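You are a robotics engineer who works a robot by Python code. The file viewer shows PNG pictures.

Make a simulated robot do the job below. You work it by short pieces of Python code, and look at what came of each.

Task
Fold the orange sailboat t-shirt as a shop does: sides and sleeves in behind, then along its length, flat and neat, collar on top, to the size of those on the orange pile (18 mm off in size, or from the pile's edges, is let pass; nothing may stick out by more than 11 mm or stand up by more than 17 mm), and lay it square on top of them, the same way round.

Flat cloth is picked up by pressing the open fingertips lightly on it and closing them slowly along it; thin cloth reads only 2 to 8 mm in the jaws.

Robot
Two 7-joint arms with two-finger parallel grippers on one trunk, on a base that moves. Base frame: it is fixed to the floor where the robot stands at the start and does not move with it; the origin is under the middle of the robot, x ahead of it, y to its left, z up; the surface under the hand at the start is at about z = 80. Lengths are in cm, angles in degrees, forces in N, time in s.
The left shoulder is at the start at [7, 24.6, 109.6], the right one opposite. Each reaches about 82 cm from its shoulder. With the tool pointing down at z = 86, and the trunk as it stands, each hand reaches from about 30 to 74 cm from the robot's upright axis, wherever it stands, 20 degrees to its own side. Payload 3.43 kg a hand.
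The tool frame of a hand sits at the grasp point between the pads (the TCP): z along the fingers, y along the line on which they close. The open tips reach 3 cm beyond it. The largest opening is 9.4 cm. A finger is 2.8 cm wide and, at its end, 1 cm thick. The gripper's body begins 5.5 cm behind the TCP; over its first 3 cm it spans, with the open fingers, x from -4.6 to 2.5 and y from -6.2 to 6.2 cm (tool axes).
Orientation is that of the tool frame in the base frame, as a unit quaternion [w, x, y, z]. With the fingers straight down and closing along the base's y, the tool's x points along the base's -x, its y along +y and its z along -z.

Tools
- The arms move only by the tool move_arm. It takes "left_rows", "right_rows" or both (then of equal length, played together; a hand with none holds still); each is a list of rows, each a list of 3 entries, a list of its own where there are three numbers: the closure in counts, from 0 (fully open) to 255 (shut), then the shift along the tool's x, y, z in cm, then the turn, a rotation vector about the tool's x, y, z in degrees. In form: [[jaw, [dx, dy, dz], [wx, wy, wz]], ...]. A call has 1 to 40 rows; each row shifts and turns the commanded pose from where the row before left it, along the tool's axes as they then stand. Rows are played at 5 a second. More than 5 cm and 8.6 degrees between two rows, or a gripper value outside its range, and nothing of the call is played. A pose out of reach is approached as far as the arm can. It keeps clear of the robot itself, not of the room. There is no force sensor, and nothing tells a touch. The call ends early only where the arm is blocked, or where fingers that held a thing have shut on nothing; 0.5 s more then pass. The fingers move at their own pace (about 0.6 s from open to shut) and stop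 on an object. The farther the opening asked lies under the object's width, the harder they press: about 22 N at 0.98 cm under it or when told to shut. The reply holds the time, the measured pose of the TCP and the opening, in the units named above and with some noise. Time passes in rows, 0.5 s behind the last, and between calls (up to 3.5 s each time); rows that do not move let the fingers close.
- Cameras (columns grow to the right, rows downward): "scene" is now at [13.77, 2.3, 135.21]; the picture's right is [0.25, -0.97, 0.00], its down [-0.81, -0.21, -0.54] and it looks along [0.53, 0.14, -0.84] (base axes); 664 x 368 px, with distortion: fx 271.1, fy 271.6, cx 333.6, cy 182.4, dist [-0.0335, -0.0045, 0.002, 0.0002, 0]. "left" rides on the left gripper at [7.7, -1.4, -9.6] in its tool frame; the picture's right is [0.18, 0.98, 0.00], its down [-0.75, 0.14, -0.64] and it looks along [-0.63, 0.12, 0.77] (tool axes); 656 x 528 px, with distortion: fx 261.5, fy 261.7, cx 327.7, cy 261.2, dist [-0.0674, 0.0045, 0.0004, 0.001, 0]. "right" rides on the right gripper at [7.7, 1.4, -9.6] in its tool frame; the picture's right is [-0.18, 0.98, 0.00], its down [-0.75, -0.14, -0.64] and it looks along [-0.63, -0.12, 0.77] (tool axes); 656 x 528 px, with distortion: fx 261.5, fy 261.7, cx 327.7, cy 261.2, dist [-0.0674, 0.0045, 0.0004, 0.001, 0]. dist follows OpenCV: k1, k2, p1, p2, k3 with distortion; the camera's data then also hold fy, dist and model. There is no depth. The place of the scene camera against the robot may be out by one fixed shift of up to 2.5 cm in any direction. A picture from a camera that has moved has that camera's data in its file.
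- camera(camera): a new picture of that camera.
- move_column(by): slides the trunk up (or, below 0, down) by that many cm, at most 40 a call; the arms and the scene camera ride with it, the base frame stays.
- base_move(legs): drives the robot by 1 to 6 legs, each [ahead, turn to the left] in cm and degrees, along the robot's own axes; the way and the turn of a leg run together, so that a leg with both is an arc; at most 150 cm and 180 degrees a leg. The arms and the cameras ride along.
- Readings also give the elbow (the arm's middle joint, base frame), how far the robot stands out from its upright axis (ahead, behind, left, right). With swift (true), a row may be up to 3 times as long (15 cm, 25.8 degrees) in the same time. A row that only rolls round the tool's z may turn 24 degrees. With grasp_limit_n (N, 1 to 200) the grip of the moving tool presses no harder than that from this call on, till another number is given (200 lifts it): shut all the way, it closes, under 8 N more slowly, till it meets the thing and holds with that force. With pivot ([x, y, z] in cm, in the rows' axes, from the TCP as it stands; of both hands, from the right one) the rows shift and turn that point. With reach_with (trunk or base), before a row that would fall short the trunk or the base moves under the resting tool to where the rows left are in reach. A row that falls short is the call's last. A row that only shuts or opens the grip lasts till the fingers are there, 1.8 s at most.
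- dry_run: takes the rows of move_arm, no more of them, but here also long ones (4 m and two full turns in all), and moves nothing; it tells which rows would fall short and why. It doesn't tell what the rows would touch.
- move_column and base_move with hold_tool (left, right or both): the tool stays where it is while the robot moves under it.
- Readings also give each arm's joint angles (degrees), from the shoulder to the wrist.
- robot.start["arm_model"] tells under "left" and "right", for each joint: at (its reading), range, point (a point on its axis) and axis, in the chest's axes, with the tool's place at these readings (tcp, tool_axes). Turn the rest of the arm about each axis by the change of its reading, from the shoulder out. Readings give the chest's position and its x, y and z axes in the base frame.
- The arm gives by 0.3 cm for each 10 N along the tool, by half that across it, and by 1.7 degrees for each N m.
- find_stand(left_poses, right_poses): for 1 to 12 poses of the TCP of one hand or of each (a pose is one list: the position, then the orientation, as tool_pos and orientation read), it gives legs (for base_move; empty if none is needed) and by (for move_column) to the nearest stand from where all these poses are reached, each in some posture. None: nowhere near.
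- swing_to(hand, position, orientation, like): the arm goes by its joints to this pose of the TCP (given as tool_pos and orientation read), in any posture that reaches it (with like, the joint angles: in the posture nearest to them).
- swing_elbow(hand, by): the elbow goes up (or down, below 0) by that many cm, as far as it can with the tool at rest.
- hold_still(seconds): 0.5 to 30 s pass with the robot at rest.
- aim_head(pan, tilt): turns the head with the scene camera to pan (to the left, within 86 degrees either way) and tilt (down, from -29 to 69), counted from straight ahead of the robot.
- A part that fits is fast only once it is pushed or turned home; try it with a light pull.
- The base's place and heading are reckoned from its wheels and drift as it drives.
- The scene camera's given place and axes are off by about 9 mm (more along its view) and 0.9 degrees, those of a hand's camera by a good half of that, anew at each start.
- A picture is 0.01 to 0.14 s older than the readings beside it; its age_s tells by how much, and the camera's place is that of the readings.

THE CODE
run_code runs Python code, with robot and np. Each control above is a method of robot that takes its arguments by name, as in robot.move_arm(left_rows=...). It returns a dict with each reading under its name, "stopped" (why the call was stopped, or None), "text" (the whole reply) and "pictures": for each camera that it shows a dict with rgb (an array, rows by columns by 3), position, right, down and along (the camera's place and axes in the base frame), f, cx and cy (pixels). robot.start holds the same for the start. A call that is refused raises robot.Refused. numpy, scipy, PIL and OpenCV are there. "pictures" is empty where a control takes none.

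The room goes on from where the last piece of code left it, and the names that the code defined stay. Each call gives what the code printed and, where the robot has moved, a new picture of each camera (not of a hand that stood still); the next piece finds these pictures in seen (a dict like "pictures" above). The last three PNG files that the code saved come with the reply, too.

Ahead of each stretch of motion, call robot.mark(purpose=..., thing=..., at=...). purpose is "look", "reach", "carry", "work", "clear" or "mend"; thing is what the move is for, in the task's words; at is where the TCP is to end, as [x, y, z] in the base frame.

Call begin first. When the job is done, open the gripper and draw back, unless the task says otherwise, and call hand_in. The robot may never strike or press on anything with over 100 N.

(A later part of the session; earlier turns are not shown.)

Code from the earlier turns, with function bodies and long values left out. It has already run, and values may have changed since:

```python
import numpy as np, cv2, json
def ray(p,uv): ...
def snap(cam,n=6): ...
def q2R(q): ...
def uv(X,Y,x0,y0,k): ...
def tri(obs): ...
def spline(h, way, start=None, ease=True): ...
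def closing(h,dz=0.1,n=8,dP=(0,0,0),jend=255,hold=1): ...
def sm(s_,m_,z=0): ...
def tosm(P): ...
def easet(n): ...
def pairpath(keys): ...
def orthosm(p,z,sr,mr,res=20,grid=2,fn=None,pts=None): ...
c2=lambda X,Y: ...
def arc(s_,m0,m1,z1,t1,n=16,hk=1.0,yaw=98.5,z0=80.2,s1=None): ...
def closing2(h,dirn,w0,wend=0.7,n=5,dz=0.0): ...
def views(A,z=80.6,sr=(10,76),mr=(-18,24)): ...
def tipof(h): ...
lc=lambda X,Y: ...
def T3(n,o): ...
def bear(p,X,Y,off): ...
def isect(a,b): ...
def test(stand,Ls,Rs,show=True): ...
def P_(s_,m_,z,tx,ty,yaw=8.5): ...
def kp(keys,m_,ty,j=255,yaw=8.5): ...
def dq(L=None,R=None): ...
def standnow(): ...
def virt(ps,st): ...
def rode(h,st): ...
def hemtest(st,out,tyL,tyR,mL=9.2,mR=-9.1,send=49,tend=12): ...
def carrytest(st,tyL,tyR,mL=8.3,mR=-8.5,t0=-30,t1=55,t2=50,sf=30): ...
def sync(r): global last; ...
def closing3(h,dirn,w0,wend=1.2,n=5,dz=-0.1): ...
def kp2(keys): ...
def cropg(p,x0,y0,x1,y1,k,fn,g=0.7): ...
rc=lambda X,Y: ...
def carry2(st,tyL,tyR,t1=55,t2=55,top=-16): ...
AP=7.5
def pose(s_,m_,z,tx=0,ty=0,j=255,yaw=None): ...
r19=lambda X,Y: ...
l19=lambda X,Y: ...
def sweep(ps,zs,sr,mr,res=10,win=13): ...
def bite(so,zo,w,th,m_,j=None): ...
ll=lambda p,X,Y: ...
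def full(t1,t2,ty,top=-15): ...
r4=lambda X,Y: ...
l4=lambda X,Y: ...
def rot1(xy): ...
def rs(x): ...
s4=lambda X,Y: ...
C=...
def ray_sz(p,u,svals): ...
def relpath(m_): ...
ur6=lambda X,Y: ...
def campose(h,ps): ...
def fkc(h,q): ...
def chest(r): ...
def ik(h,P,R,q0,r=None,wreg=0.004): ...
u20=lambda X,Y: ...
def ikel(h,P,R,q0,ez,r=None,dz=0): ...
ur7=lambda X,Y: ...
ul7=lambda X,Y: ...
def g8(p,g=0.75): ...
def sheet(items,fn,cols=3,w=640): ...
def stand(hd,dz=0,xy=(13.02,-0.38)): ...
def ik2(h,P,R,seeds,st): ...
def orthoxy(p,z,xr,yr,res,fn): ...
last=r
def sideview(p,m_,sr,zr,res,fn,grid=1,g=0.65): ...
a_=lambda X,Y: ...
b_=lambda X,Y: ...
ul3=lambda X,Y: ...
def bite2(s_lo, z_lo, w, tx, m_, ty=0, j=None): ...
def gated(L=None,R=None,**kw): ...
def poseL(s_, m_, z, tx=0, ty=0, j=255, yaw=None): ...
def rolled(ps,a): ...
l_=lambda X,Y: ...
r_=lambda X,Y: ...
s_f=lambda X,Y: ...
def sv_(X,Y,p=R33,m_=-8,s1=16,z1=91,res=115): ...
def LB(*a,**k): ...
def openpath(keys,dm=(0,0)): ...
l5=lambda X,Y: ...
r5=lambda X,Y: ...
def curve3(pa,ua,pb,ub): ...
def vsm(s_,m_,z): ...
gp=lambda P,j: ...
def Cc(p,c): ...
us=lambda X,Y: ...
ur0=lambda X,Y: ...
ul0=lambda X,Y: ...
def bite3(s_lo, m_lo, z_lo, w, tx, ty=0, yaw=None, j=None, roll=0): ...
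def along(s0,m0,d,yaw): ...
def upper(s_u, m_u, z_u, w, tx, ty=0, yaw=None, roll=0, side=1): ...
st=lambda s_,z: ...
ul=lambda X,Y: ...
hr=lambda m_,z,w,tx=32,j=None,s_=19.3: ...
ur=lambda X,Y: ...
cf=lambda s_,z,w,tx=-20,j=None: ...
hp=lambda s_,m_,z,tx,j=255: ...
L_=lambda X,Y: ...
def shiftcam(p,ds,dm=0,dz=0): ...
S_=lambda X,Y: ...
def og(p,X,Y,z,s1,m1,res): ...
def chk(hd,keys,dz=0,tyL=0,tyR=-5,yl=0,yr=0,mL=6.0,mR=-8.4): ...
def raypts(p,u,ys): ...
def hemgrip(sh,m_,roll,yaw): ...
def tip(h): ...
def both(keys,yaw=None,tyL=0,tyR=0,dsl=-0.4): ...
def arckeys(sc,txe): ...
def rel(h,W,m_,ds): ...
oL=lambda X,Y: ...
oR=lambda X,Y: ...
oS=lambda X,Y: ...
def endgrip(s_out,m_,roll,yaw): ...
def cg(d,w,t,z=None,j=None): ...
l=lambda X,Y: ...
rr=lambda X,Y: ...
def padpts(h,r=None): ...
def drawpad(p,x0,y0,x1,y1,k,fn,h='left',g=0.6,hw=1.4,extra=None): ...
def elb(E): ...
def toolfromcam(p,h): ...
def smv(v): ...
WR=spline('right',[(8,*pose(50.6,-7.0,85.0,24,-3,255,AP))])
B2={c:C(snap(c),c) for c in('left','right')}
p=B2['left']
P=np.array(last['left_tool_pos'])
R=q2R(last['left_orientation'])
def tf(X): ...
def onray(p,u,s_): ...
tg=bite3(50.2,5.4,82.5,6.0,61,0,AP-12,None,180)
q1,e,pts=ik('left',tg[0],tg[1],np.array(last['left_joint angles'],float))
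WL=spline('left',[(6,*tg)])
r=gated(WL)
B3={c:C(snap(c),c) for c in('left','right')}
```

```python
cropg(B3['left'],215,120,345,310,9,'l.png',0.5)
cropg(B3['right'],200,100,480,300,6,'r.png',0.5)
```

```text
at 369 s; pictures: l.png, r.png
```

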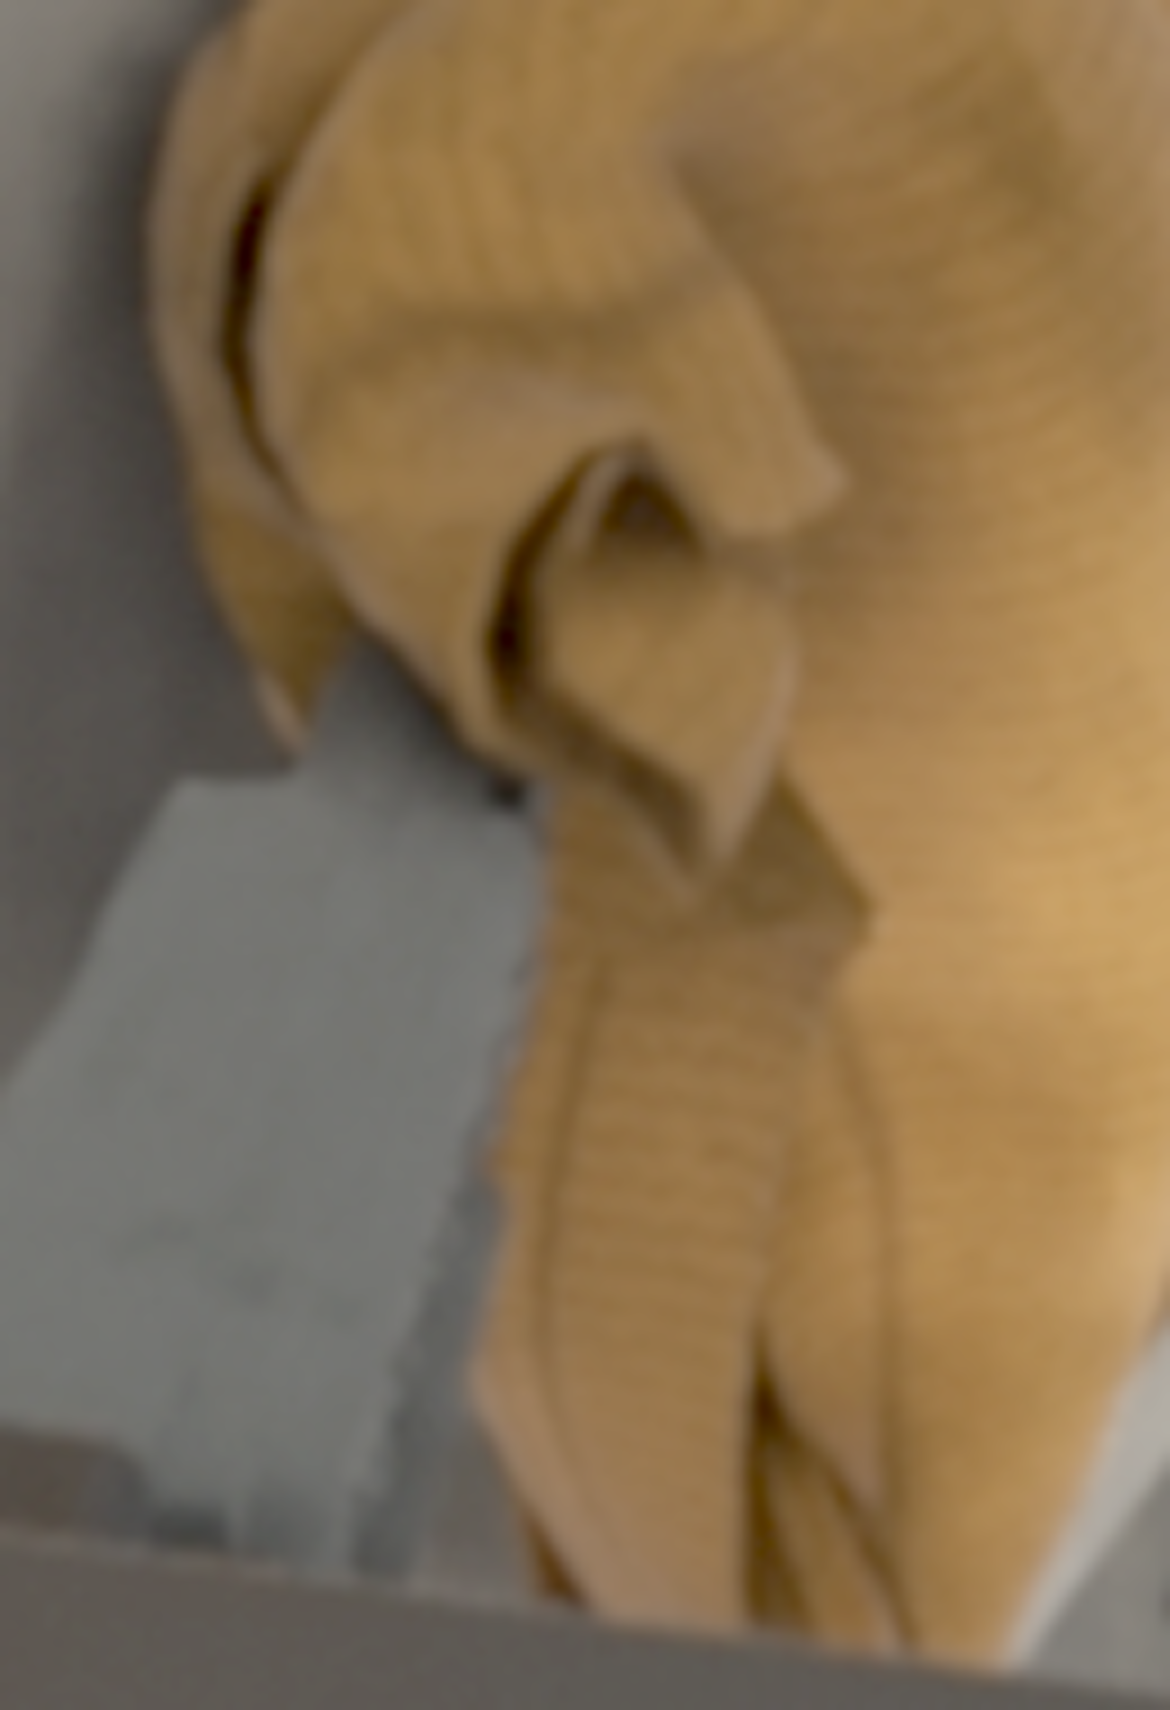

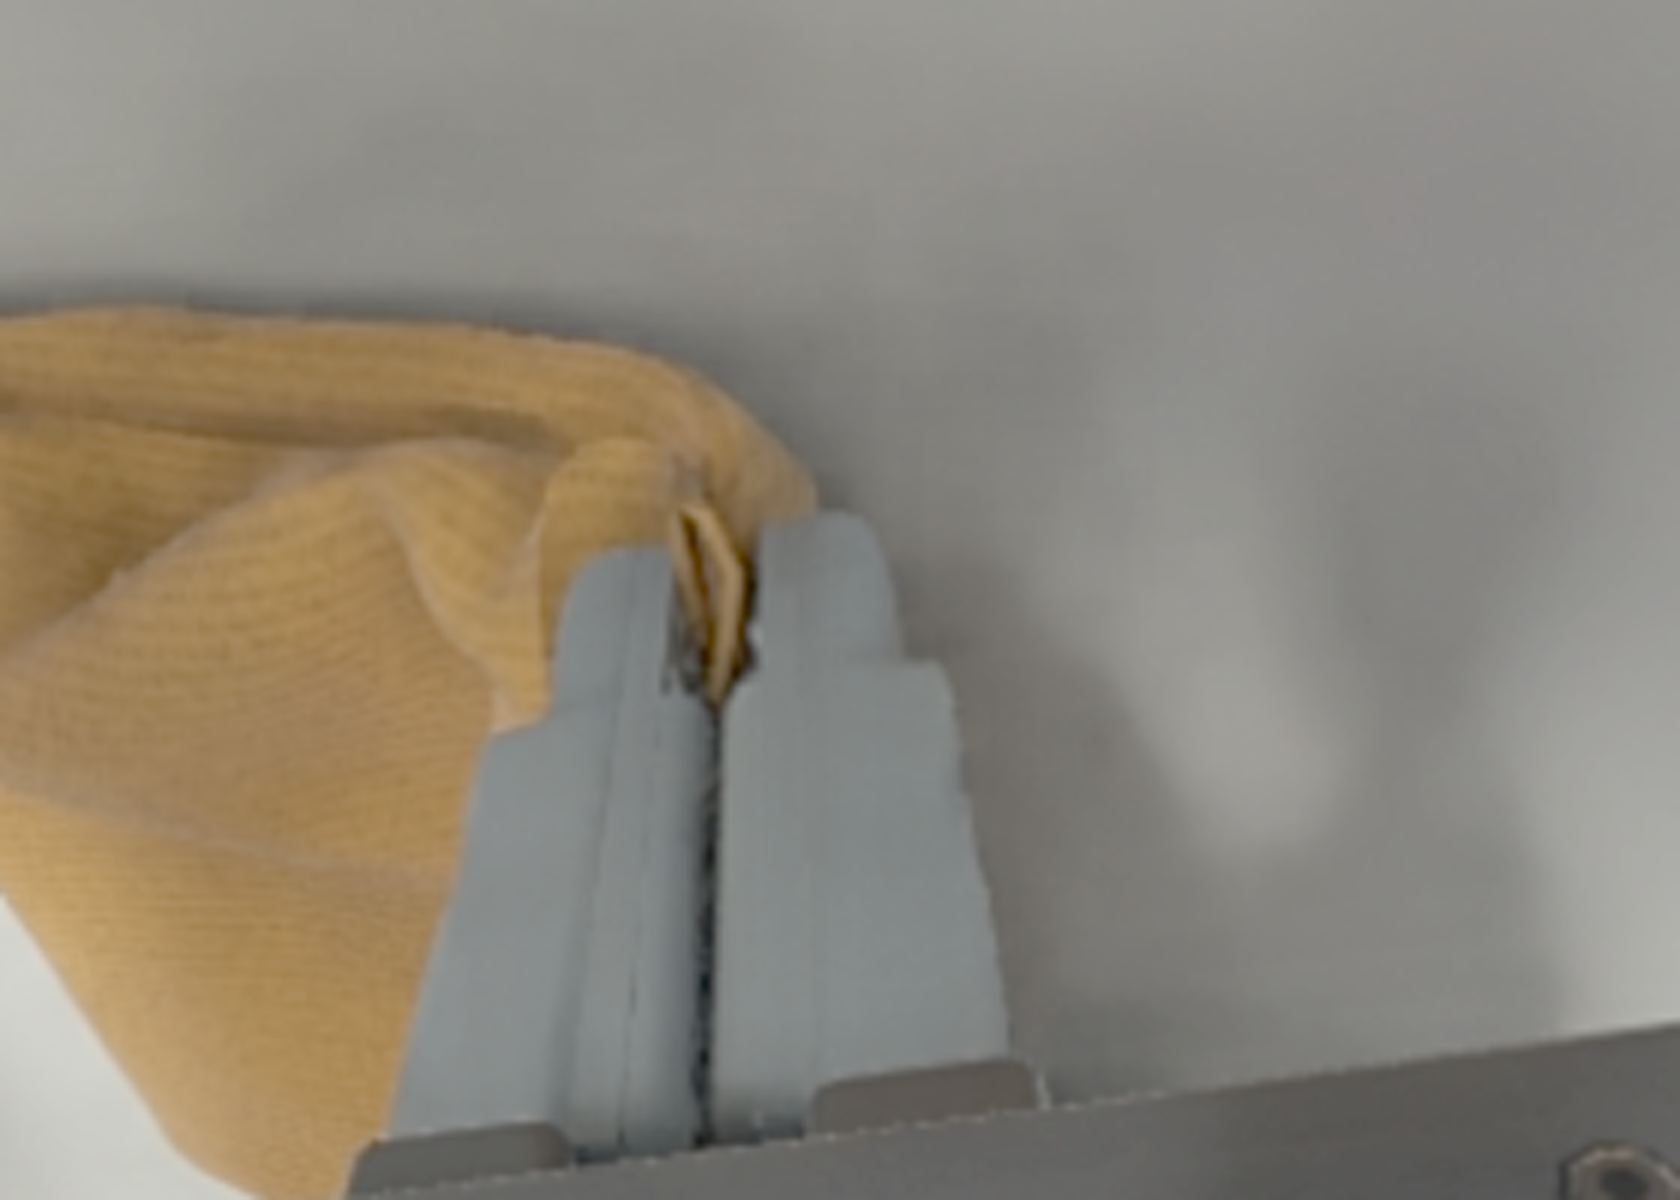

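```python
tg=bite3(51.4,6.4,82.9,5.5,60,0,AP-12,None,180)
robot.mark(purpose='reach',thing='orange sailboat t-shirt (far shoulder and hem together)',at=[float(v) for v in tg[0]])
WL=spline('left',[(5,*tg)])
r=gated(WL)
print(r['left_elbow'],elb(r['left_elbow']))
B4={c:C(snap(c),c) for c in('left',)}
drawpad(B4['left'],160,60,440,330,5,'l.png',g=0.55)
cropg(B4['left'],215,120,345,310,9,'l2.png',0.5)
```

```text
every row is in reach {'left': (np.float64(0.48), np.float64(0.3))}
t 370.1 stopped None chest [13.02, -0.36, 109.57]
left [62.95  8.64 86.7 ] off [ 0.08  0.01 -0.08] [-0.1  0.2 -0.2] w 5.54 q [59.9, 58.5, 105.5, 99.9, -32.6, -61.4, -148.8] elbow [38.6, 45.9, 101.5]
right [49.34  6.1  87.62] off [ 0.06  0.04 -0.12] [-0.  -0.1  0.1] w 0.59 q [95.0, -9.9, 79.1, 89.1, -43.6, -127.9, 131.8] elbow [46.8, -19.3, 111.5]
[38.6, 45.9, 101.5] 13.3
at 370 s; pictures: scene, left, l.png, l2.png
```

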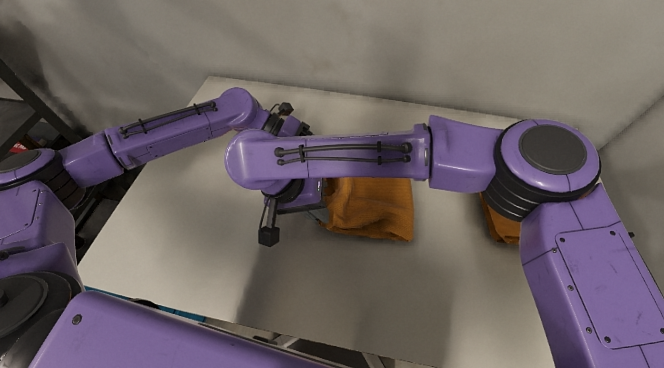

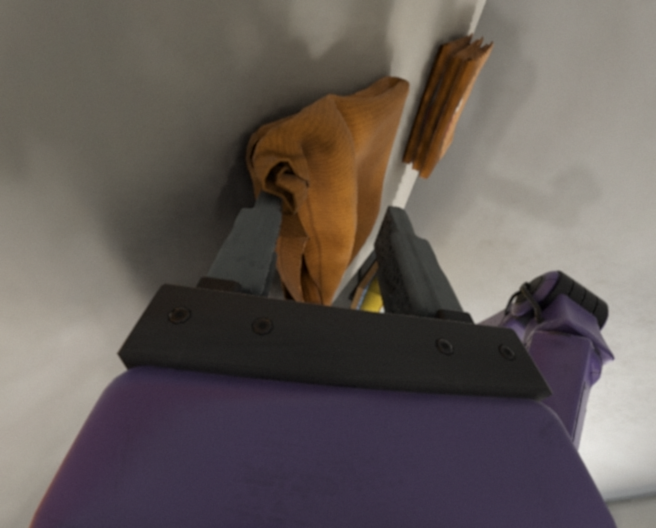

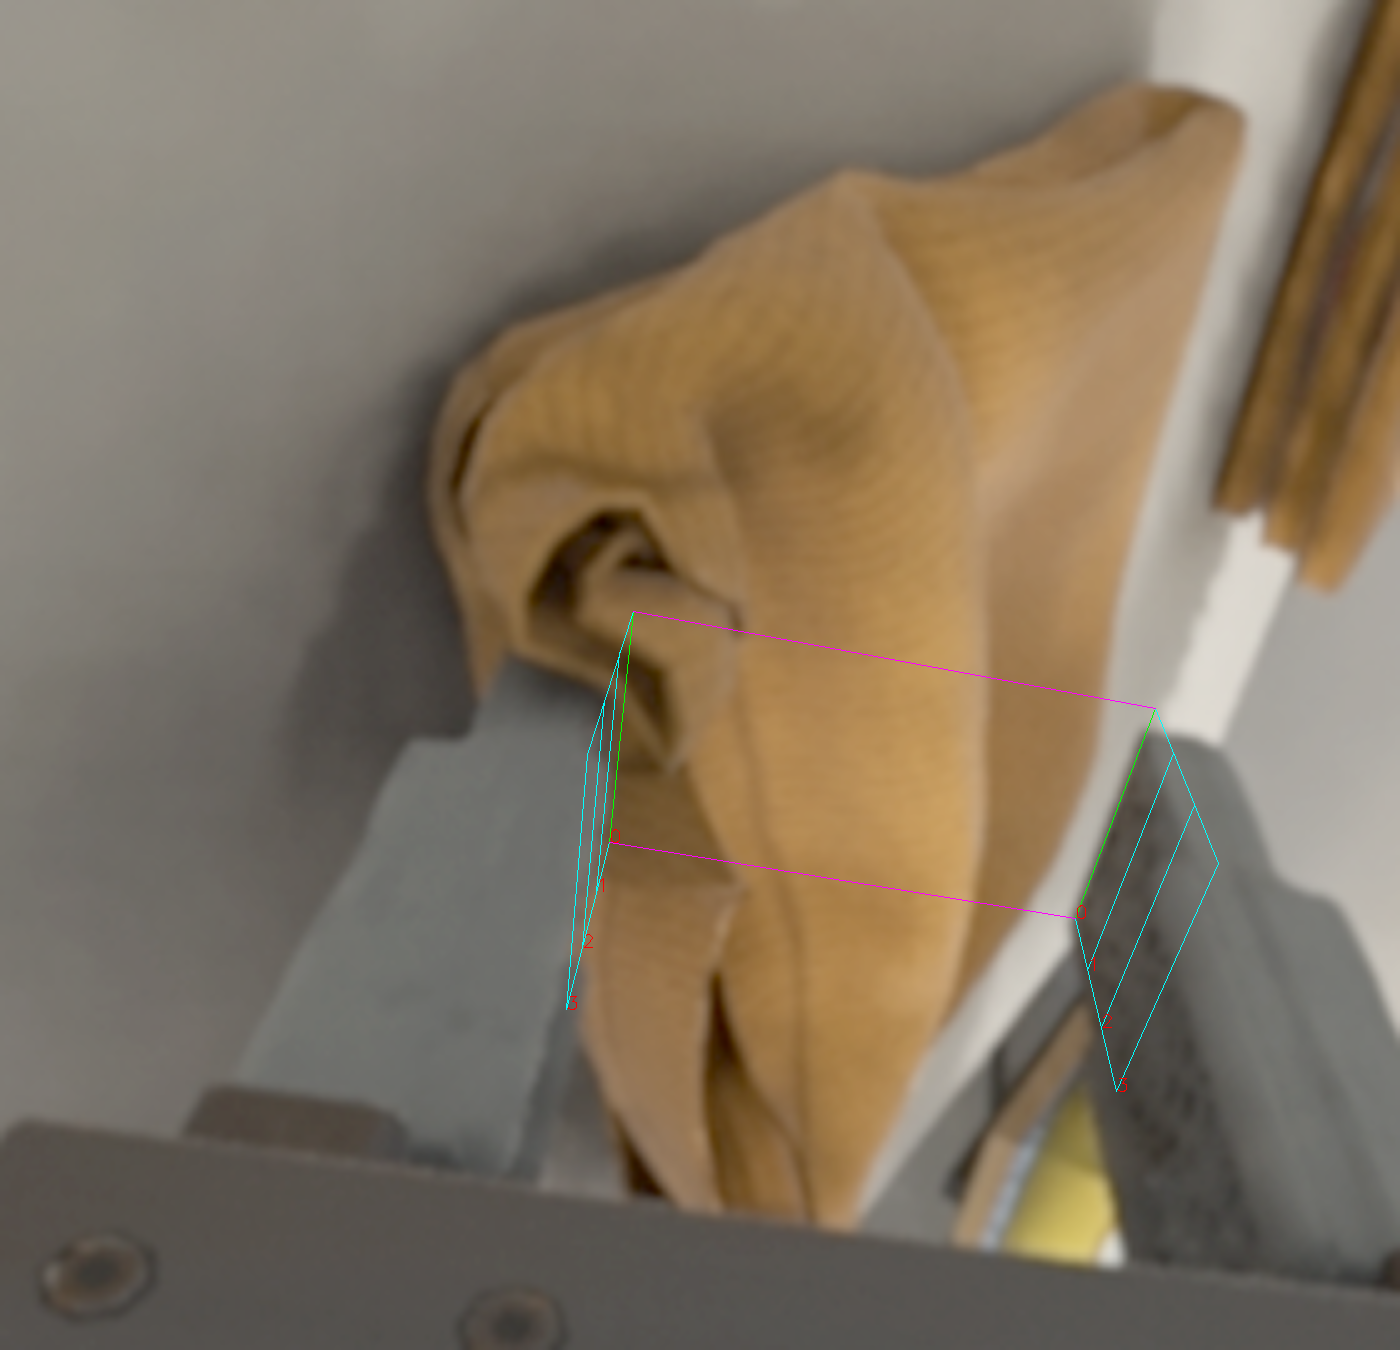

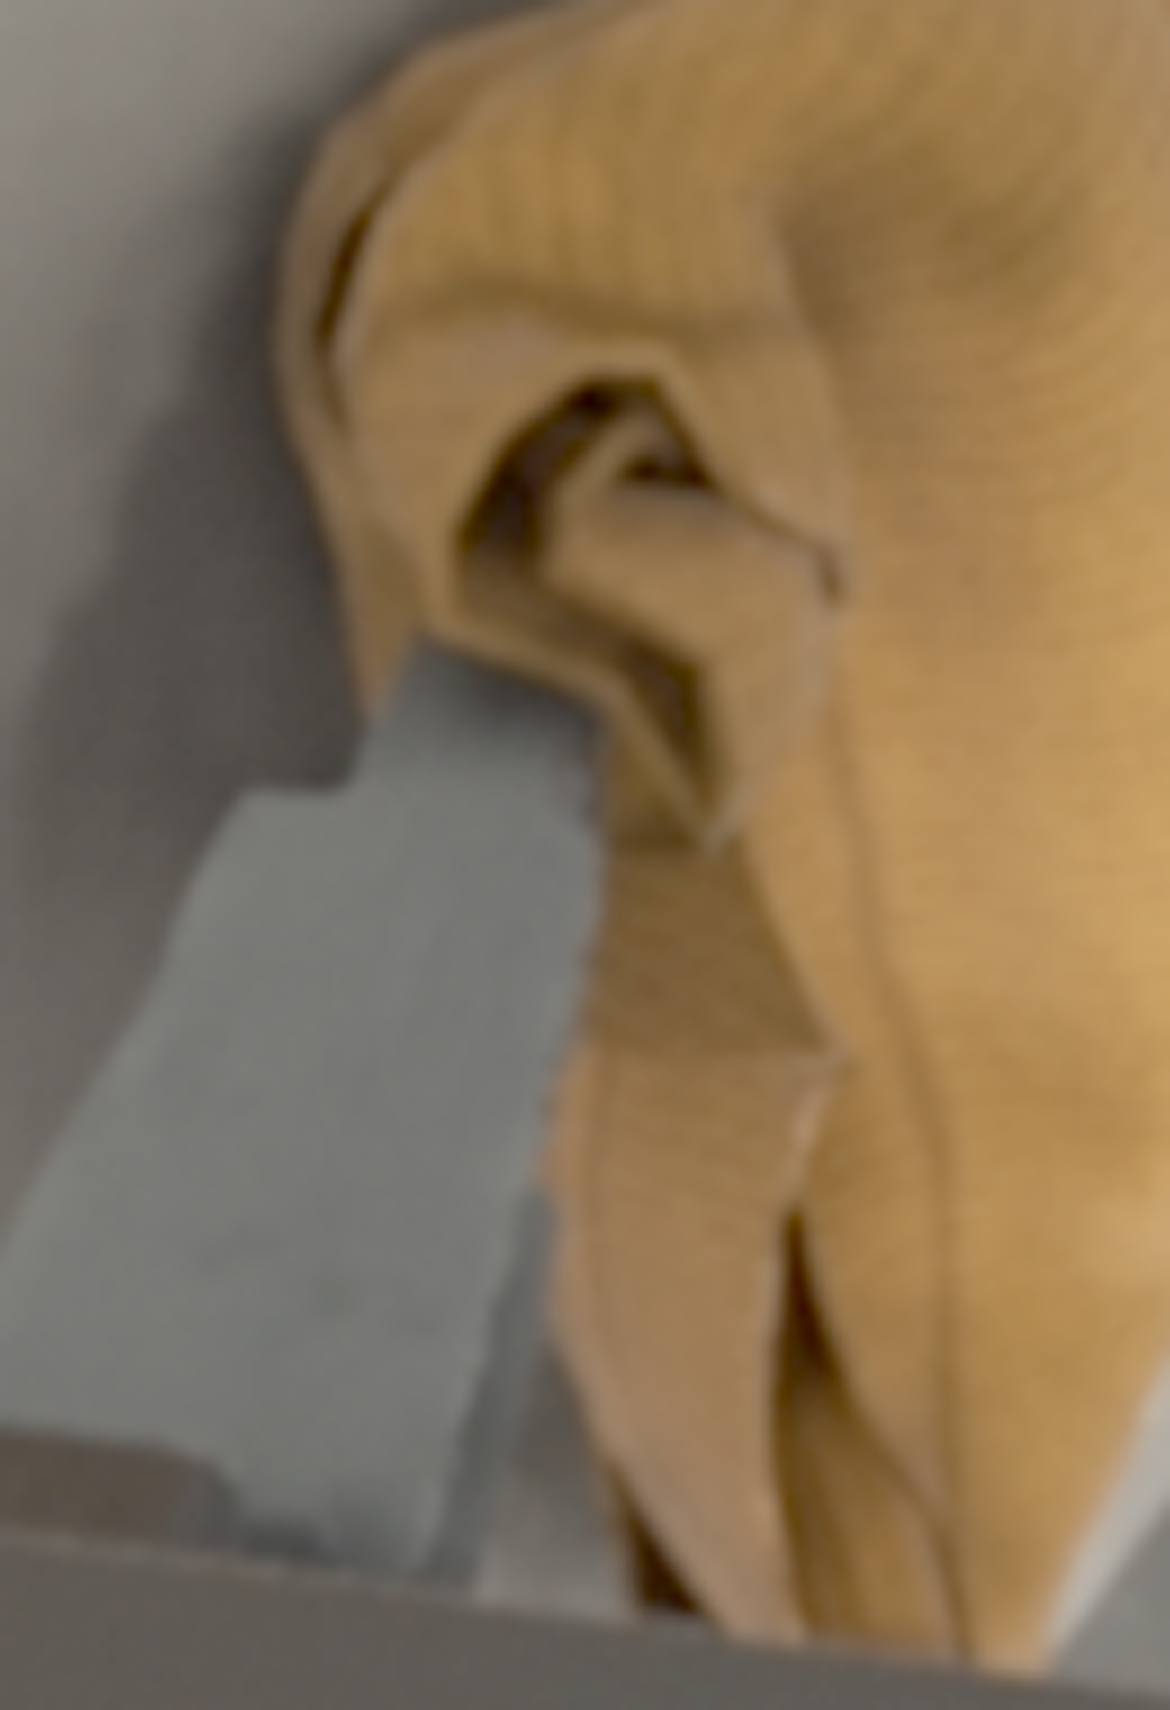

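```python
mid=bite3(51.5,6.4,82.8,4.2,50,0,AP-10,None,180); tg=bite3(51.7,6.4,82.5,3.2,36,0,AP-7,None,180)
robot.mark(purpose='reach',thing='orange sailboat t-shirt (far shoulder and hem together)',at=[float(v) for v in tg[0]])
WL=spline('left',[(3,*mid),(7,*tg)])
r=gated(WL)
print(r['left_elbow'],elb(r['left_elbow']))
B5={c:C(snap(c),c) for c in('left','right')}
drawpad(B5['left'],160,60,440,330,5,'l.png',g=0.55)
cropg(B5['left'],235,120,365,310,9,'l2.png',0.5)
```

```text
every row is in reach {'left': (np.float64(0.2), np.float64(4.68))}
t 371.9 stopped None chest [13.01, -0.35, 109.6]
left [62.83  8.22 85.82] off [ 0.1   0.04 -0.05] [-0.3  0.  -0. ] w 3.25 q [74.4, 55.7, 94.8, 106.5, -58.7, -65.8, -115.5] elbow [41.0, 44.8, 104.8]
right [49.33  6.11 87.62] off [ 0.05  0.05 -0.12] [-0.  -0.1  0.1] w 0.59 q [94.9, -9.9, 79.1, 89.1, -43.7, -127.9, 131.8] elbow [46.8, -19.3, 111.5]
[41.0, 44.8, 104.8] 15.6
at 372 s; pictures: scene, left, l.png, l2.png
```

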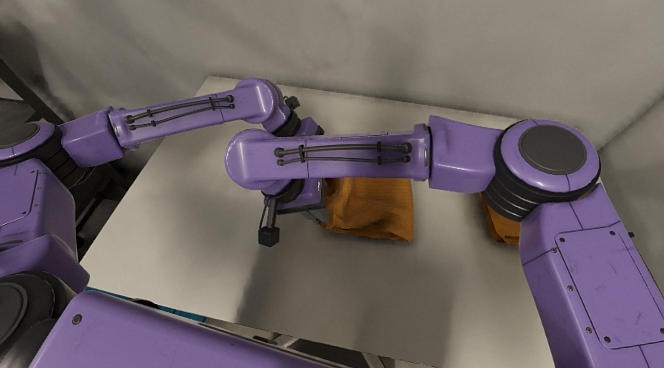

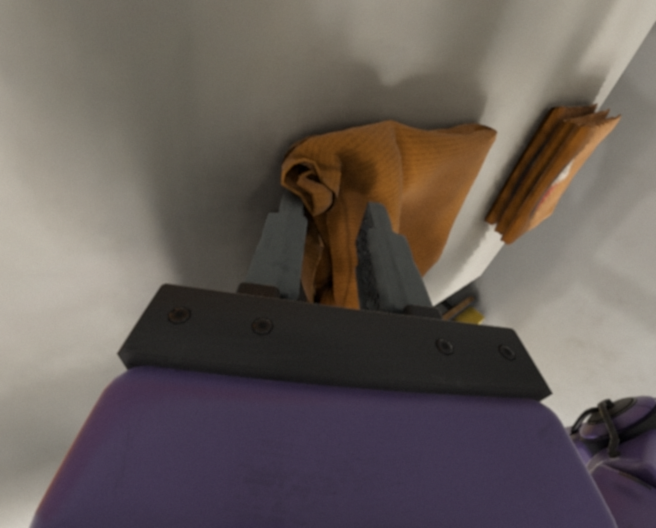

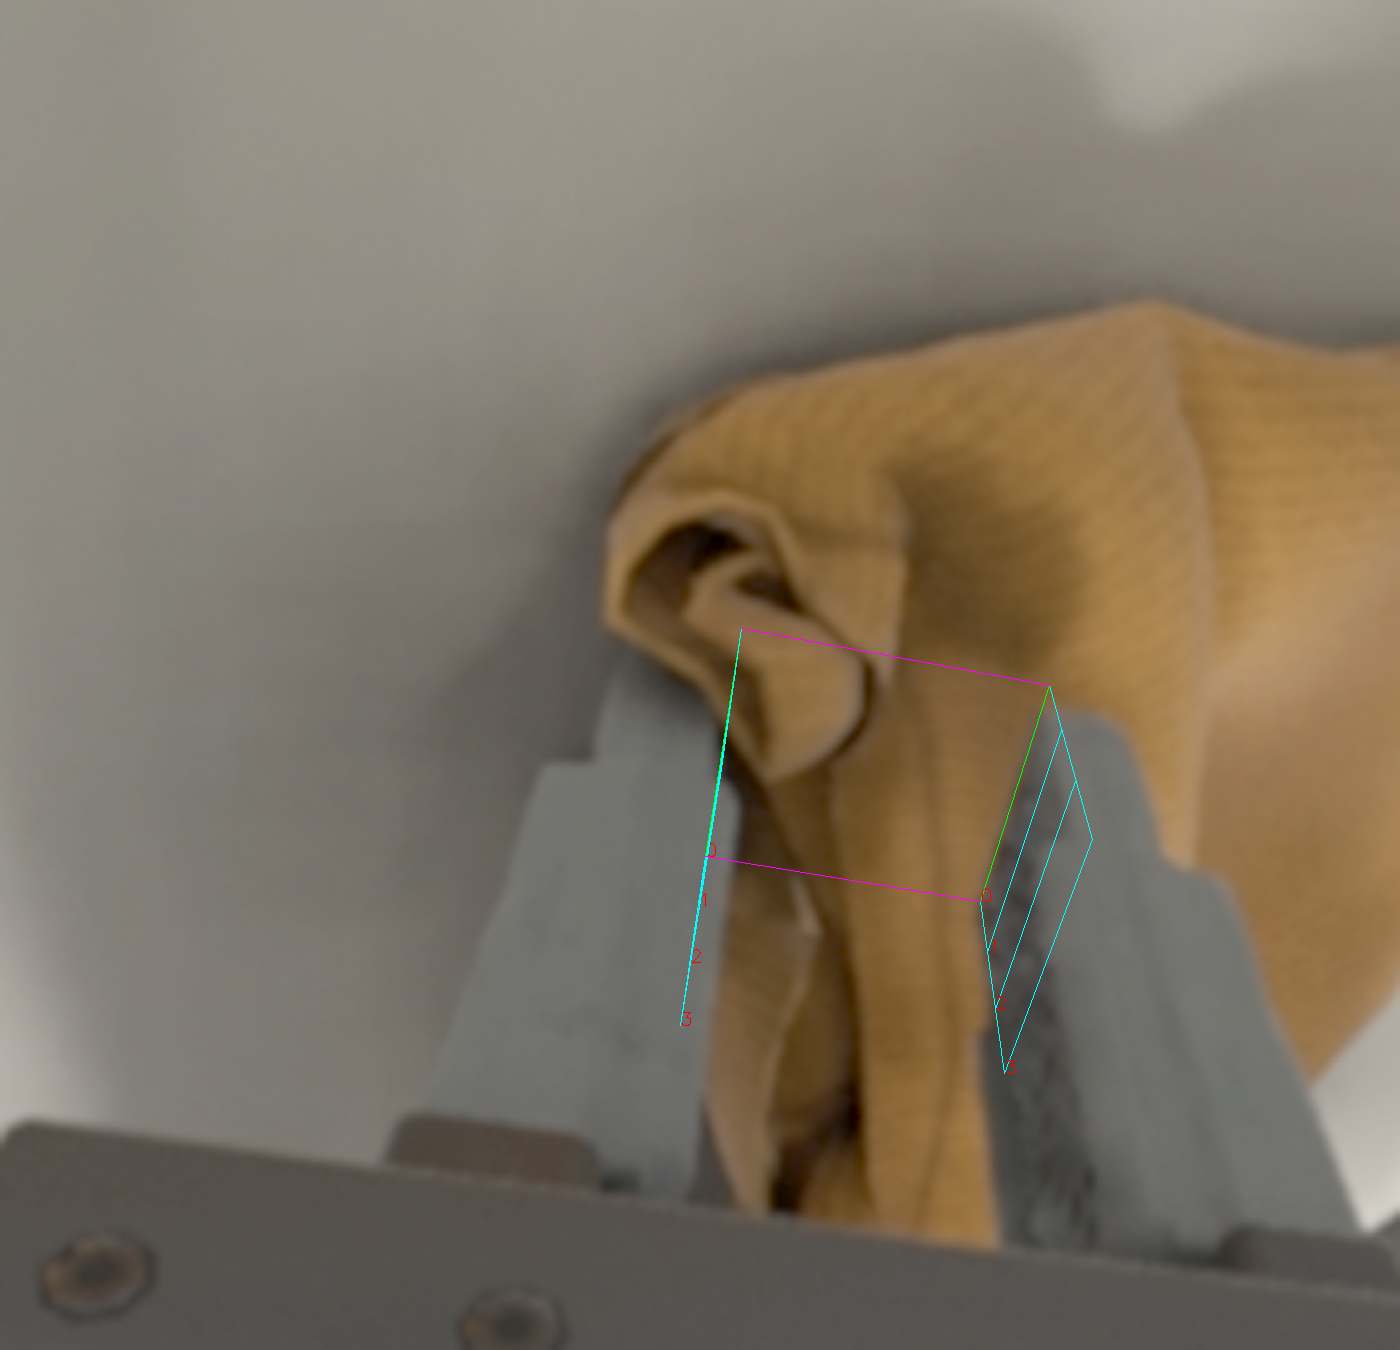

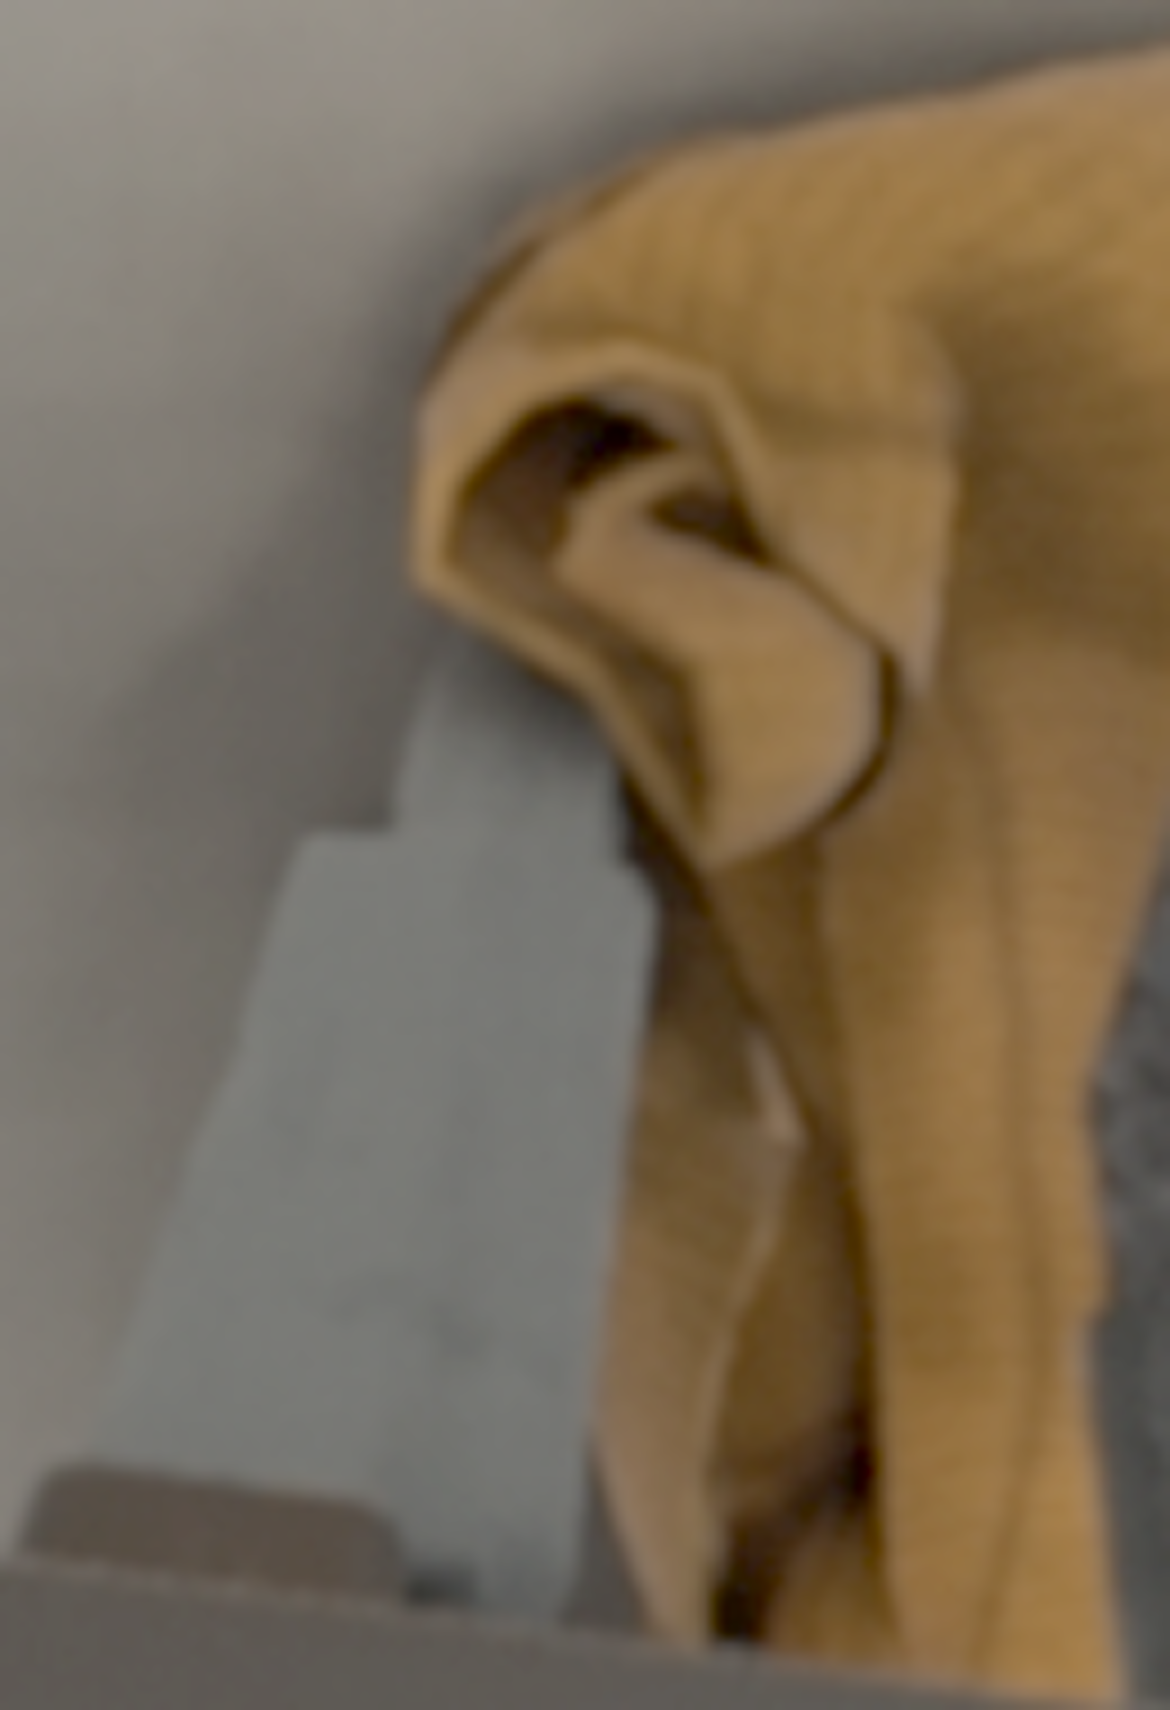

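```python
P=np.array(last['left_tool_pos']); R=q2R(last['left_orientation']); w=last['left_width']
def tf(X):
    v=R.T@(X-P); return np.array([v[0],w/2+v[1]*np.sign(R[2,1]),3-v[2]])
for n,(a,b) in dict(tip=((745,885),(820,935)),flap=((672,772),(770,780)),kink=((741,625),(885,690)),loop=((515,650),(605,620)),looptop=((645,495),(765,505)),ridge=((850,172),(1152,302))).items():
    X,e=tri([(B4['left'],uv(*a,160,60,5)),(B5['left'],uv(*b,160,60,5))]); print(n,tosm(X).round(2),X[2].round(2),'tool x,h,depth',tf(X).round(2),np.abs(e).max())
# hem edge: rays against depth planes
p=B5['left']
for n,(X,Y) in dict(h1=(832,780),h2=(838,880),h3=(870,1150),st1=(925,720),st2=(945,880)).items():
    d=ray(p,uv(X,Y,160,60,5))[0]; o=p['position']; out=[]
    for dep in(-1,0,1,2):
        t=((3-dep)-(R.T@(o-P))[2])/(R.T@d)[2]; Xp=o+t*d; out.append(f"d{dep}: {tosm(Xp).round(1)} z{Xp[2]:.1f} x{tf(Xp)[0]:.1f} h{tf(Xp)[1]:.1f}")
    print(n,' | '.join(out))
```

```text
tip [52.05  5.86] 84.88 tool x,h,depth [-0.68  1.25  2.11] 0.7
flap [52.37  7.34] 84.23 tool x,h,depth [0.75 0.47 1.87] 0.7
kink [50.66  7.74] 83.79 tool x,h,depth [1.36 1.53 0.56] 1.7
loop [53.67  9.07] 83.61 tool x,h,depth [ 2.31 -1.11  2.27] 1.4
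looptop [52.36  9.97] 83.94 tool x,h,depth [3.36 0.05 1.83] 1.6
ridge [45.75 10.44] 81.82 tool x,h,depth [ 4.65  4.03 -3.72] 0.9
h1 d-1: [50.2  5.6] z82.4 x-0.7 h1.3 | d0: [50.8  6.2] z83.2 x-0.2 h1.2 | d1: [51.4  6.9] z83.9 x0.4 h1.1 | d2: [52.   7.5] z84.7 x1.0 h1.0
h2 d-1: [50.1  4.2] z82.6 x-2.1 h1.7 | d0: [50.7  4.9] z83.4 x-1.4 h1.6 | d1: [51.3  5.7] z84.1 x-0.8 h1.4 | d2: [51.9  6.4] z84.8 x-0.1 h1.3
h3 d-1: [49.5 -0.6] z83.5 x-6.7 h3.1 | d0: [50.2  0.5] z84.1 x-5.7 h2.8 | d1: [50.8  1.6] z84.8 x-4.7 h2.6 | d2: [51.4  2.7] z85.5 x-3.7 h2.4
st1 d-1: [49.3  6.5] z83.0 x0.3 h2.2 | d0: [50.  7.] z83.7 x0.8 h2.1 | d1: [50.6  7.6] z84.4 x1.2 h1.9 | d2: [51.3  8.2] z85.1 x1.7 h1.7
st2 d-1: [49.   4.3] z83.4 x-1.8 h3.0 | d0: [49.7  5. ] z84.1 x-1.2 h2.8 | d1: [50.3  5.8] z84.8 x-0.6 h2.6 | d2: [51.   6.5] z85.4 x0.1 h2.3
at 372 s; pictures: none, as the robot has not moved
```

```python
a=bite3(51.6,6.4,82.4,2.2,33,0,AP-6,None,180); b=bite3(51.55,6.4,82.35,1.2,31,0,AP-6,None,180); c=bite3(51.55,6.4,82.35,0.6,30,0,AP-6,255,180)
robot.mark(purpose='reach',thing='orange sailboat t-shirt (grip far shoulder and hem together)',at=[float(v) for v in c[0]])
r=gated([a,b,c,c])
B6={c_:C(snap(c_),c_) for c_ in('left','right')}
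cropg(B6['left'],200,80,460,310,6,'l2.png',0.55)
```

```text
every row is in reach {'left': (np.float64(0.39), np.float64(3.16))}
t 372.9 stopped None chest [13.01, -0.35, 109.6]
left [62.77  8.81 85.03] off [ 0.05  0.01 -0.07] [-0.3 -0.3  0.2] w 0.28 q [77.2, 54.6, 91.8, 107.0, -62.6, -69.1, -108.8] elbow [41.6, 44.4, 105.5]
right [49.34  6.1  87.63] off [ 0.06  0.04 -0.11] [-0.  -0.1  0.1] w 0.62 q [94.9, -9.9, 79.1, 89.1, -43.7, -127.9, 131.8] elbow [46.8, -19.3, 111.5]
at 373 s; pictures: scene, left, l2.png
```

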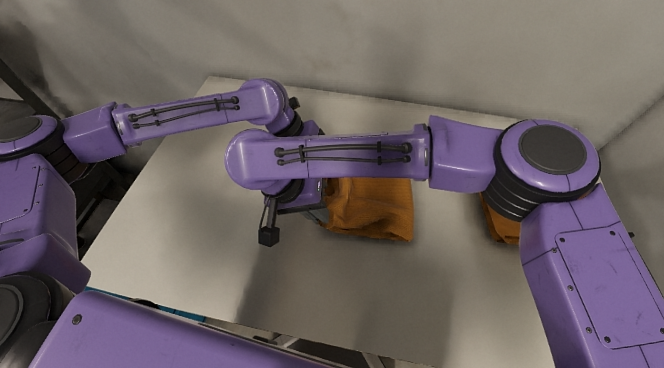

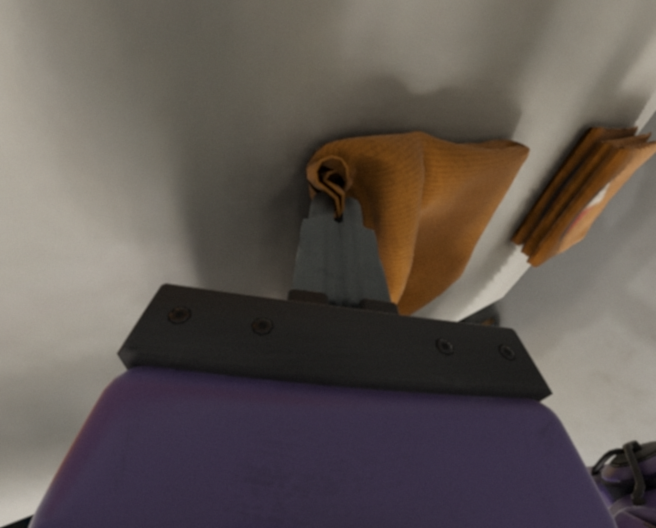

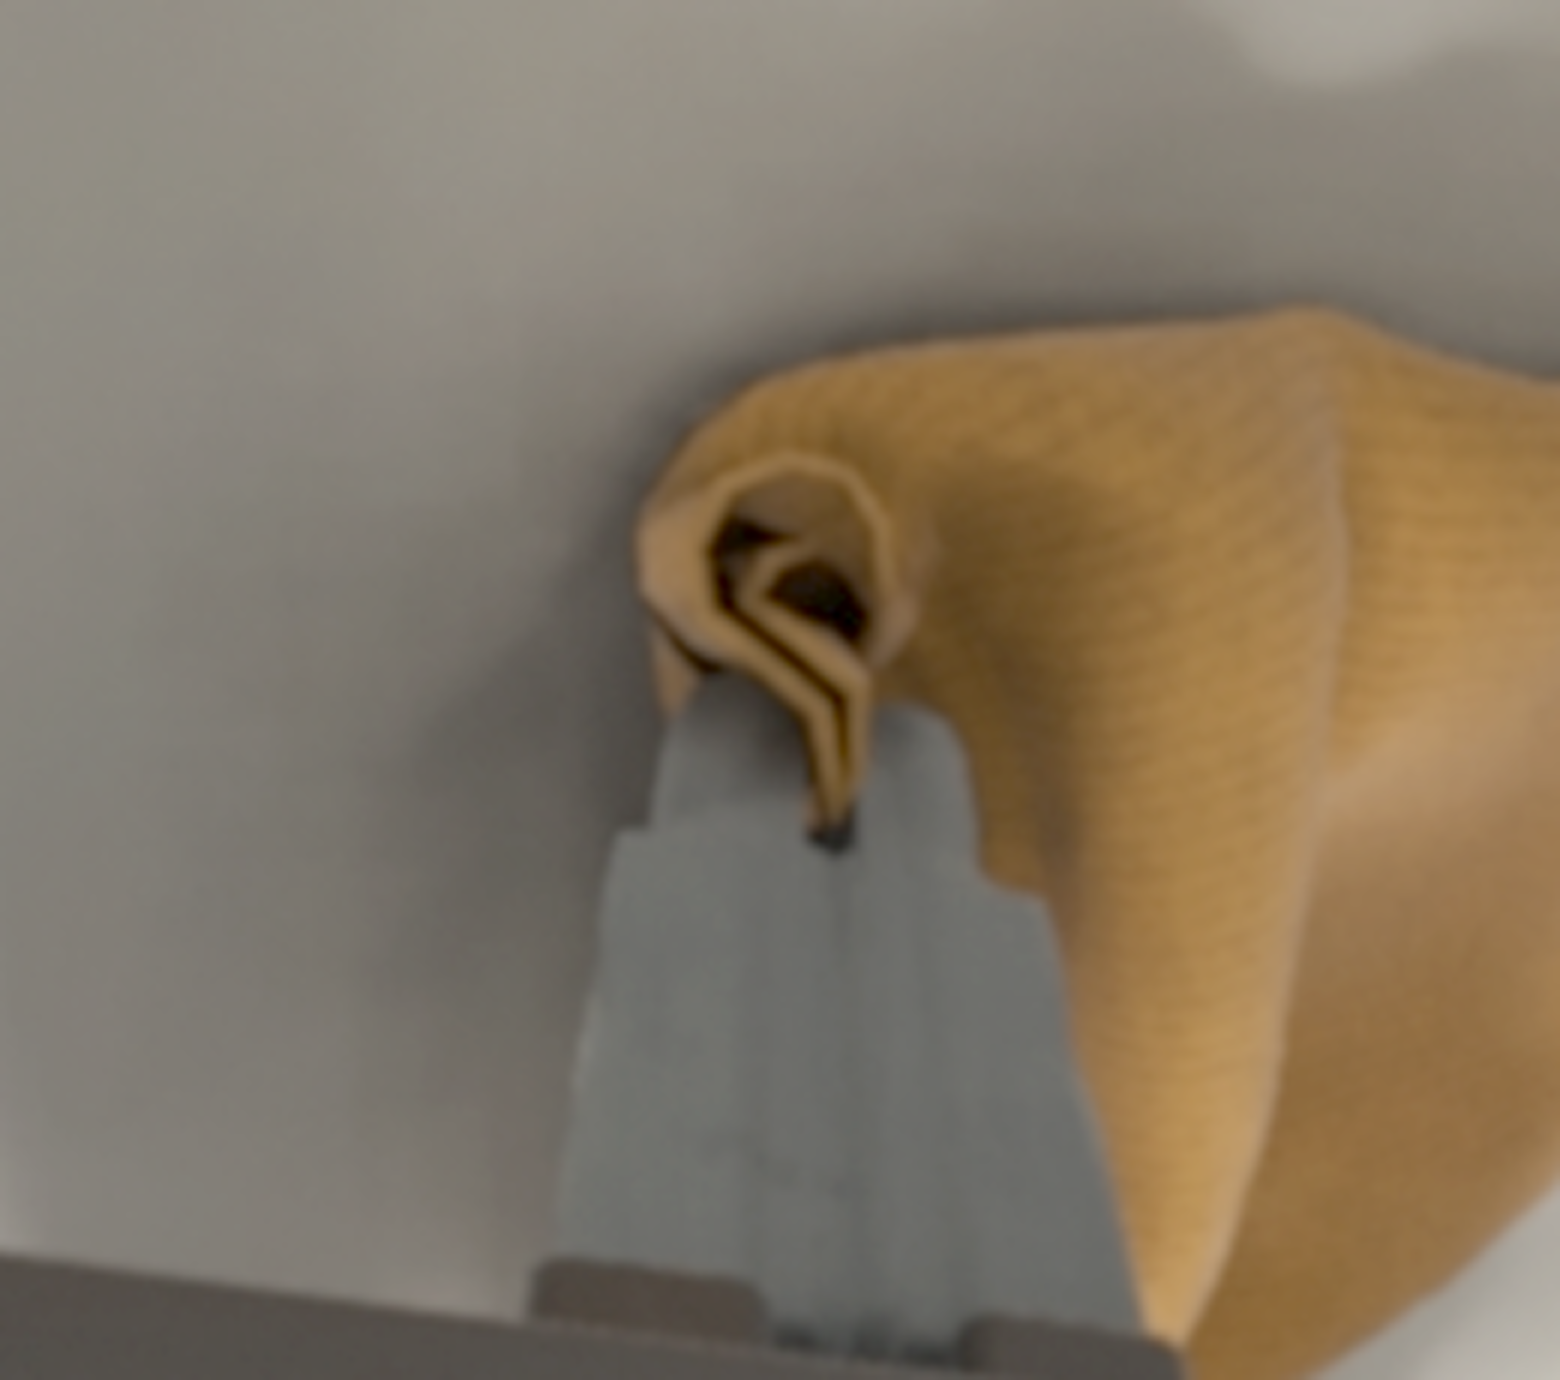

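```python
tg=poseL(52.0,6.4,88.2,26,0,255,AP-3); tr=pose(50.2,-7.0,86.8,26,0,255,AP)
robot.mark(purpose='carry',thing='orange sailboat t-shirt (open end)',at=[float(v) for v in tg[0]])
r=gated(spline('left',[(7,*tg)]),spline('right',[(7,*tr)]))
B7={c_:C(snap(c_),c_) for c_ in('scene','left','right')}; B7['scene']=shiftcam(B7['scene'],-0.95)
cropg(B7['left'],200,60,560,330,4,'l2.png',0.55)
cropg(B7['right'],120,80,440,320,5,'r2.png',0.55)
cropg(B7['scene'],280,120,440,260,8,'s.png',0.6)
```

```text
every row is in reach {'left': (np.float64(1.09), np.float64(0.93)), 'right': (np.float64(0.34), np.float64(0.67))}
t 374.6 stopped None chest [13.01, -0.36, 109.63]
left [62.62  9.31 90.75] off [ 0.03 -0.01 -0.15] [-0.  -0.   0.1] w 0.25 q [84.9, 54.9, 92.9, 109.8, -58.2, -79.0, -97.2] elbow [41.9, 44.5, 108.1]
right [49.57  5.83 89.41] off [ 0.1   0.05 -0.09] [ 0.3 -0.2  0.2] w 0.62 q [97.3, -10.6, 79.6, 86.6, -36.6, -131.7, 132.4] elbow [46.7, -19.0, 112.6]
at 375 s; pictures: scene, right, left, l2.png, r2.png, s.png
```

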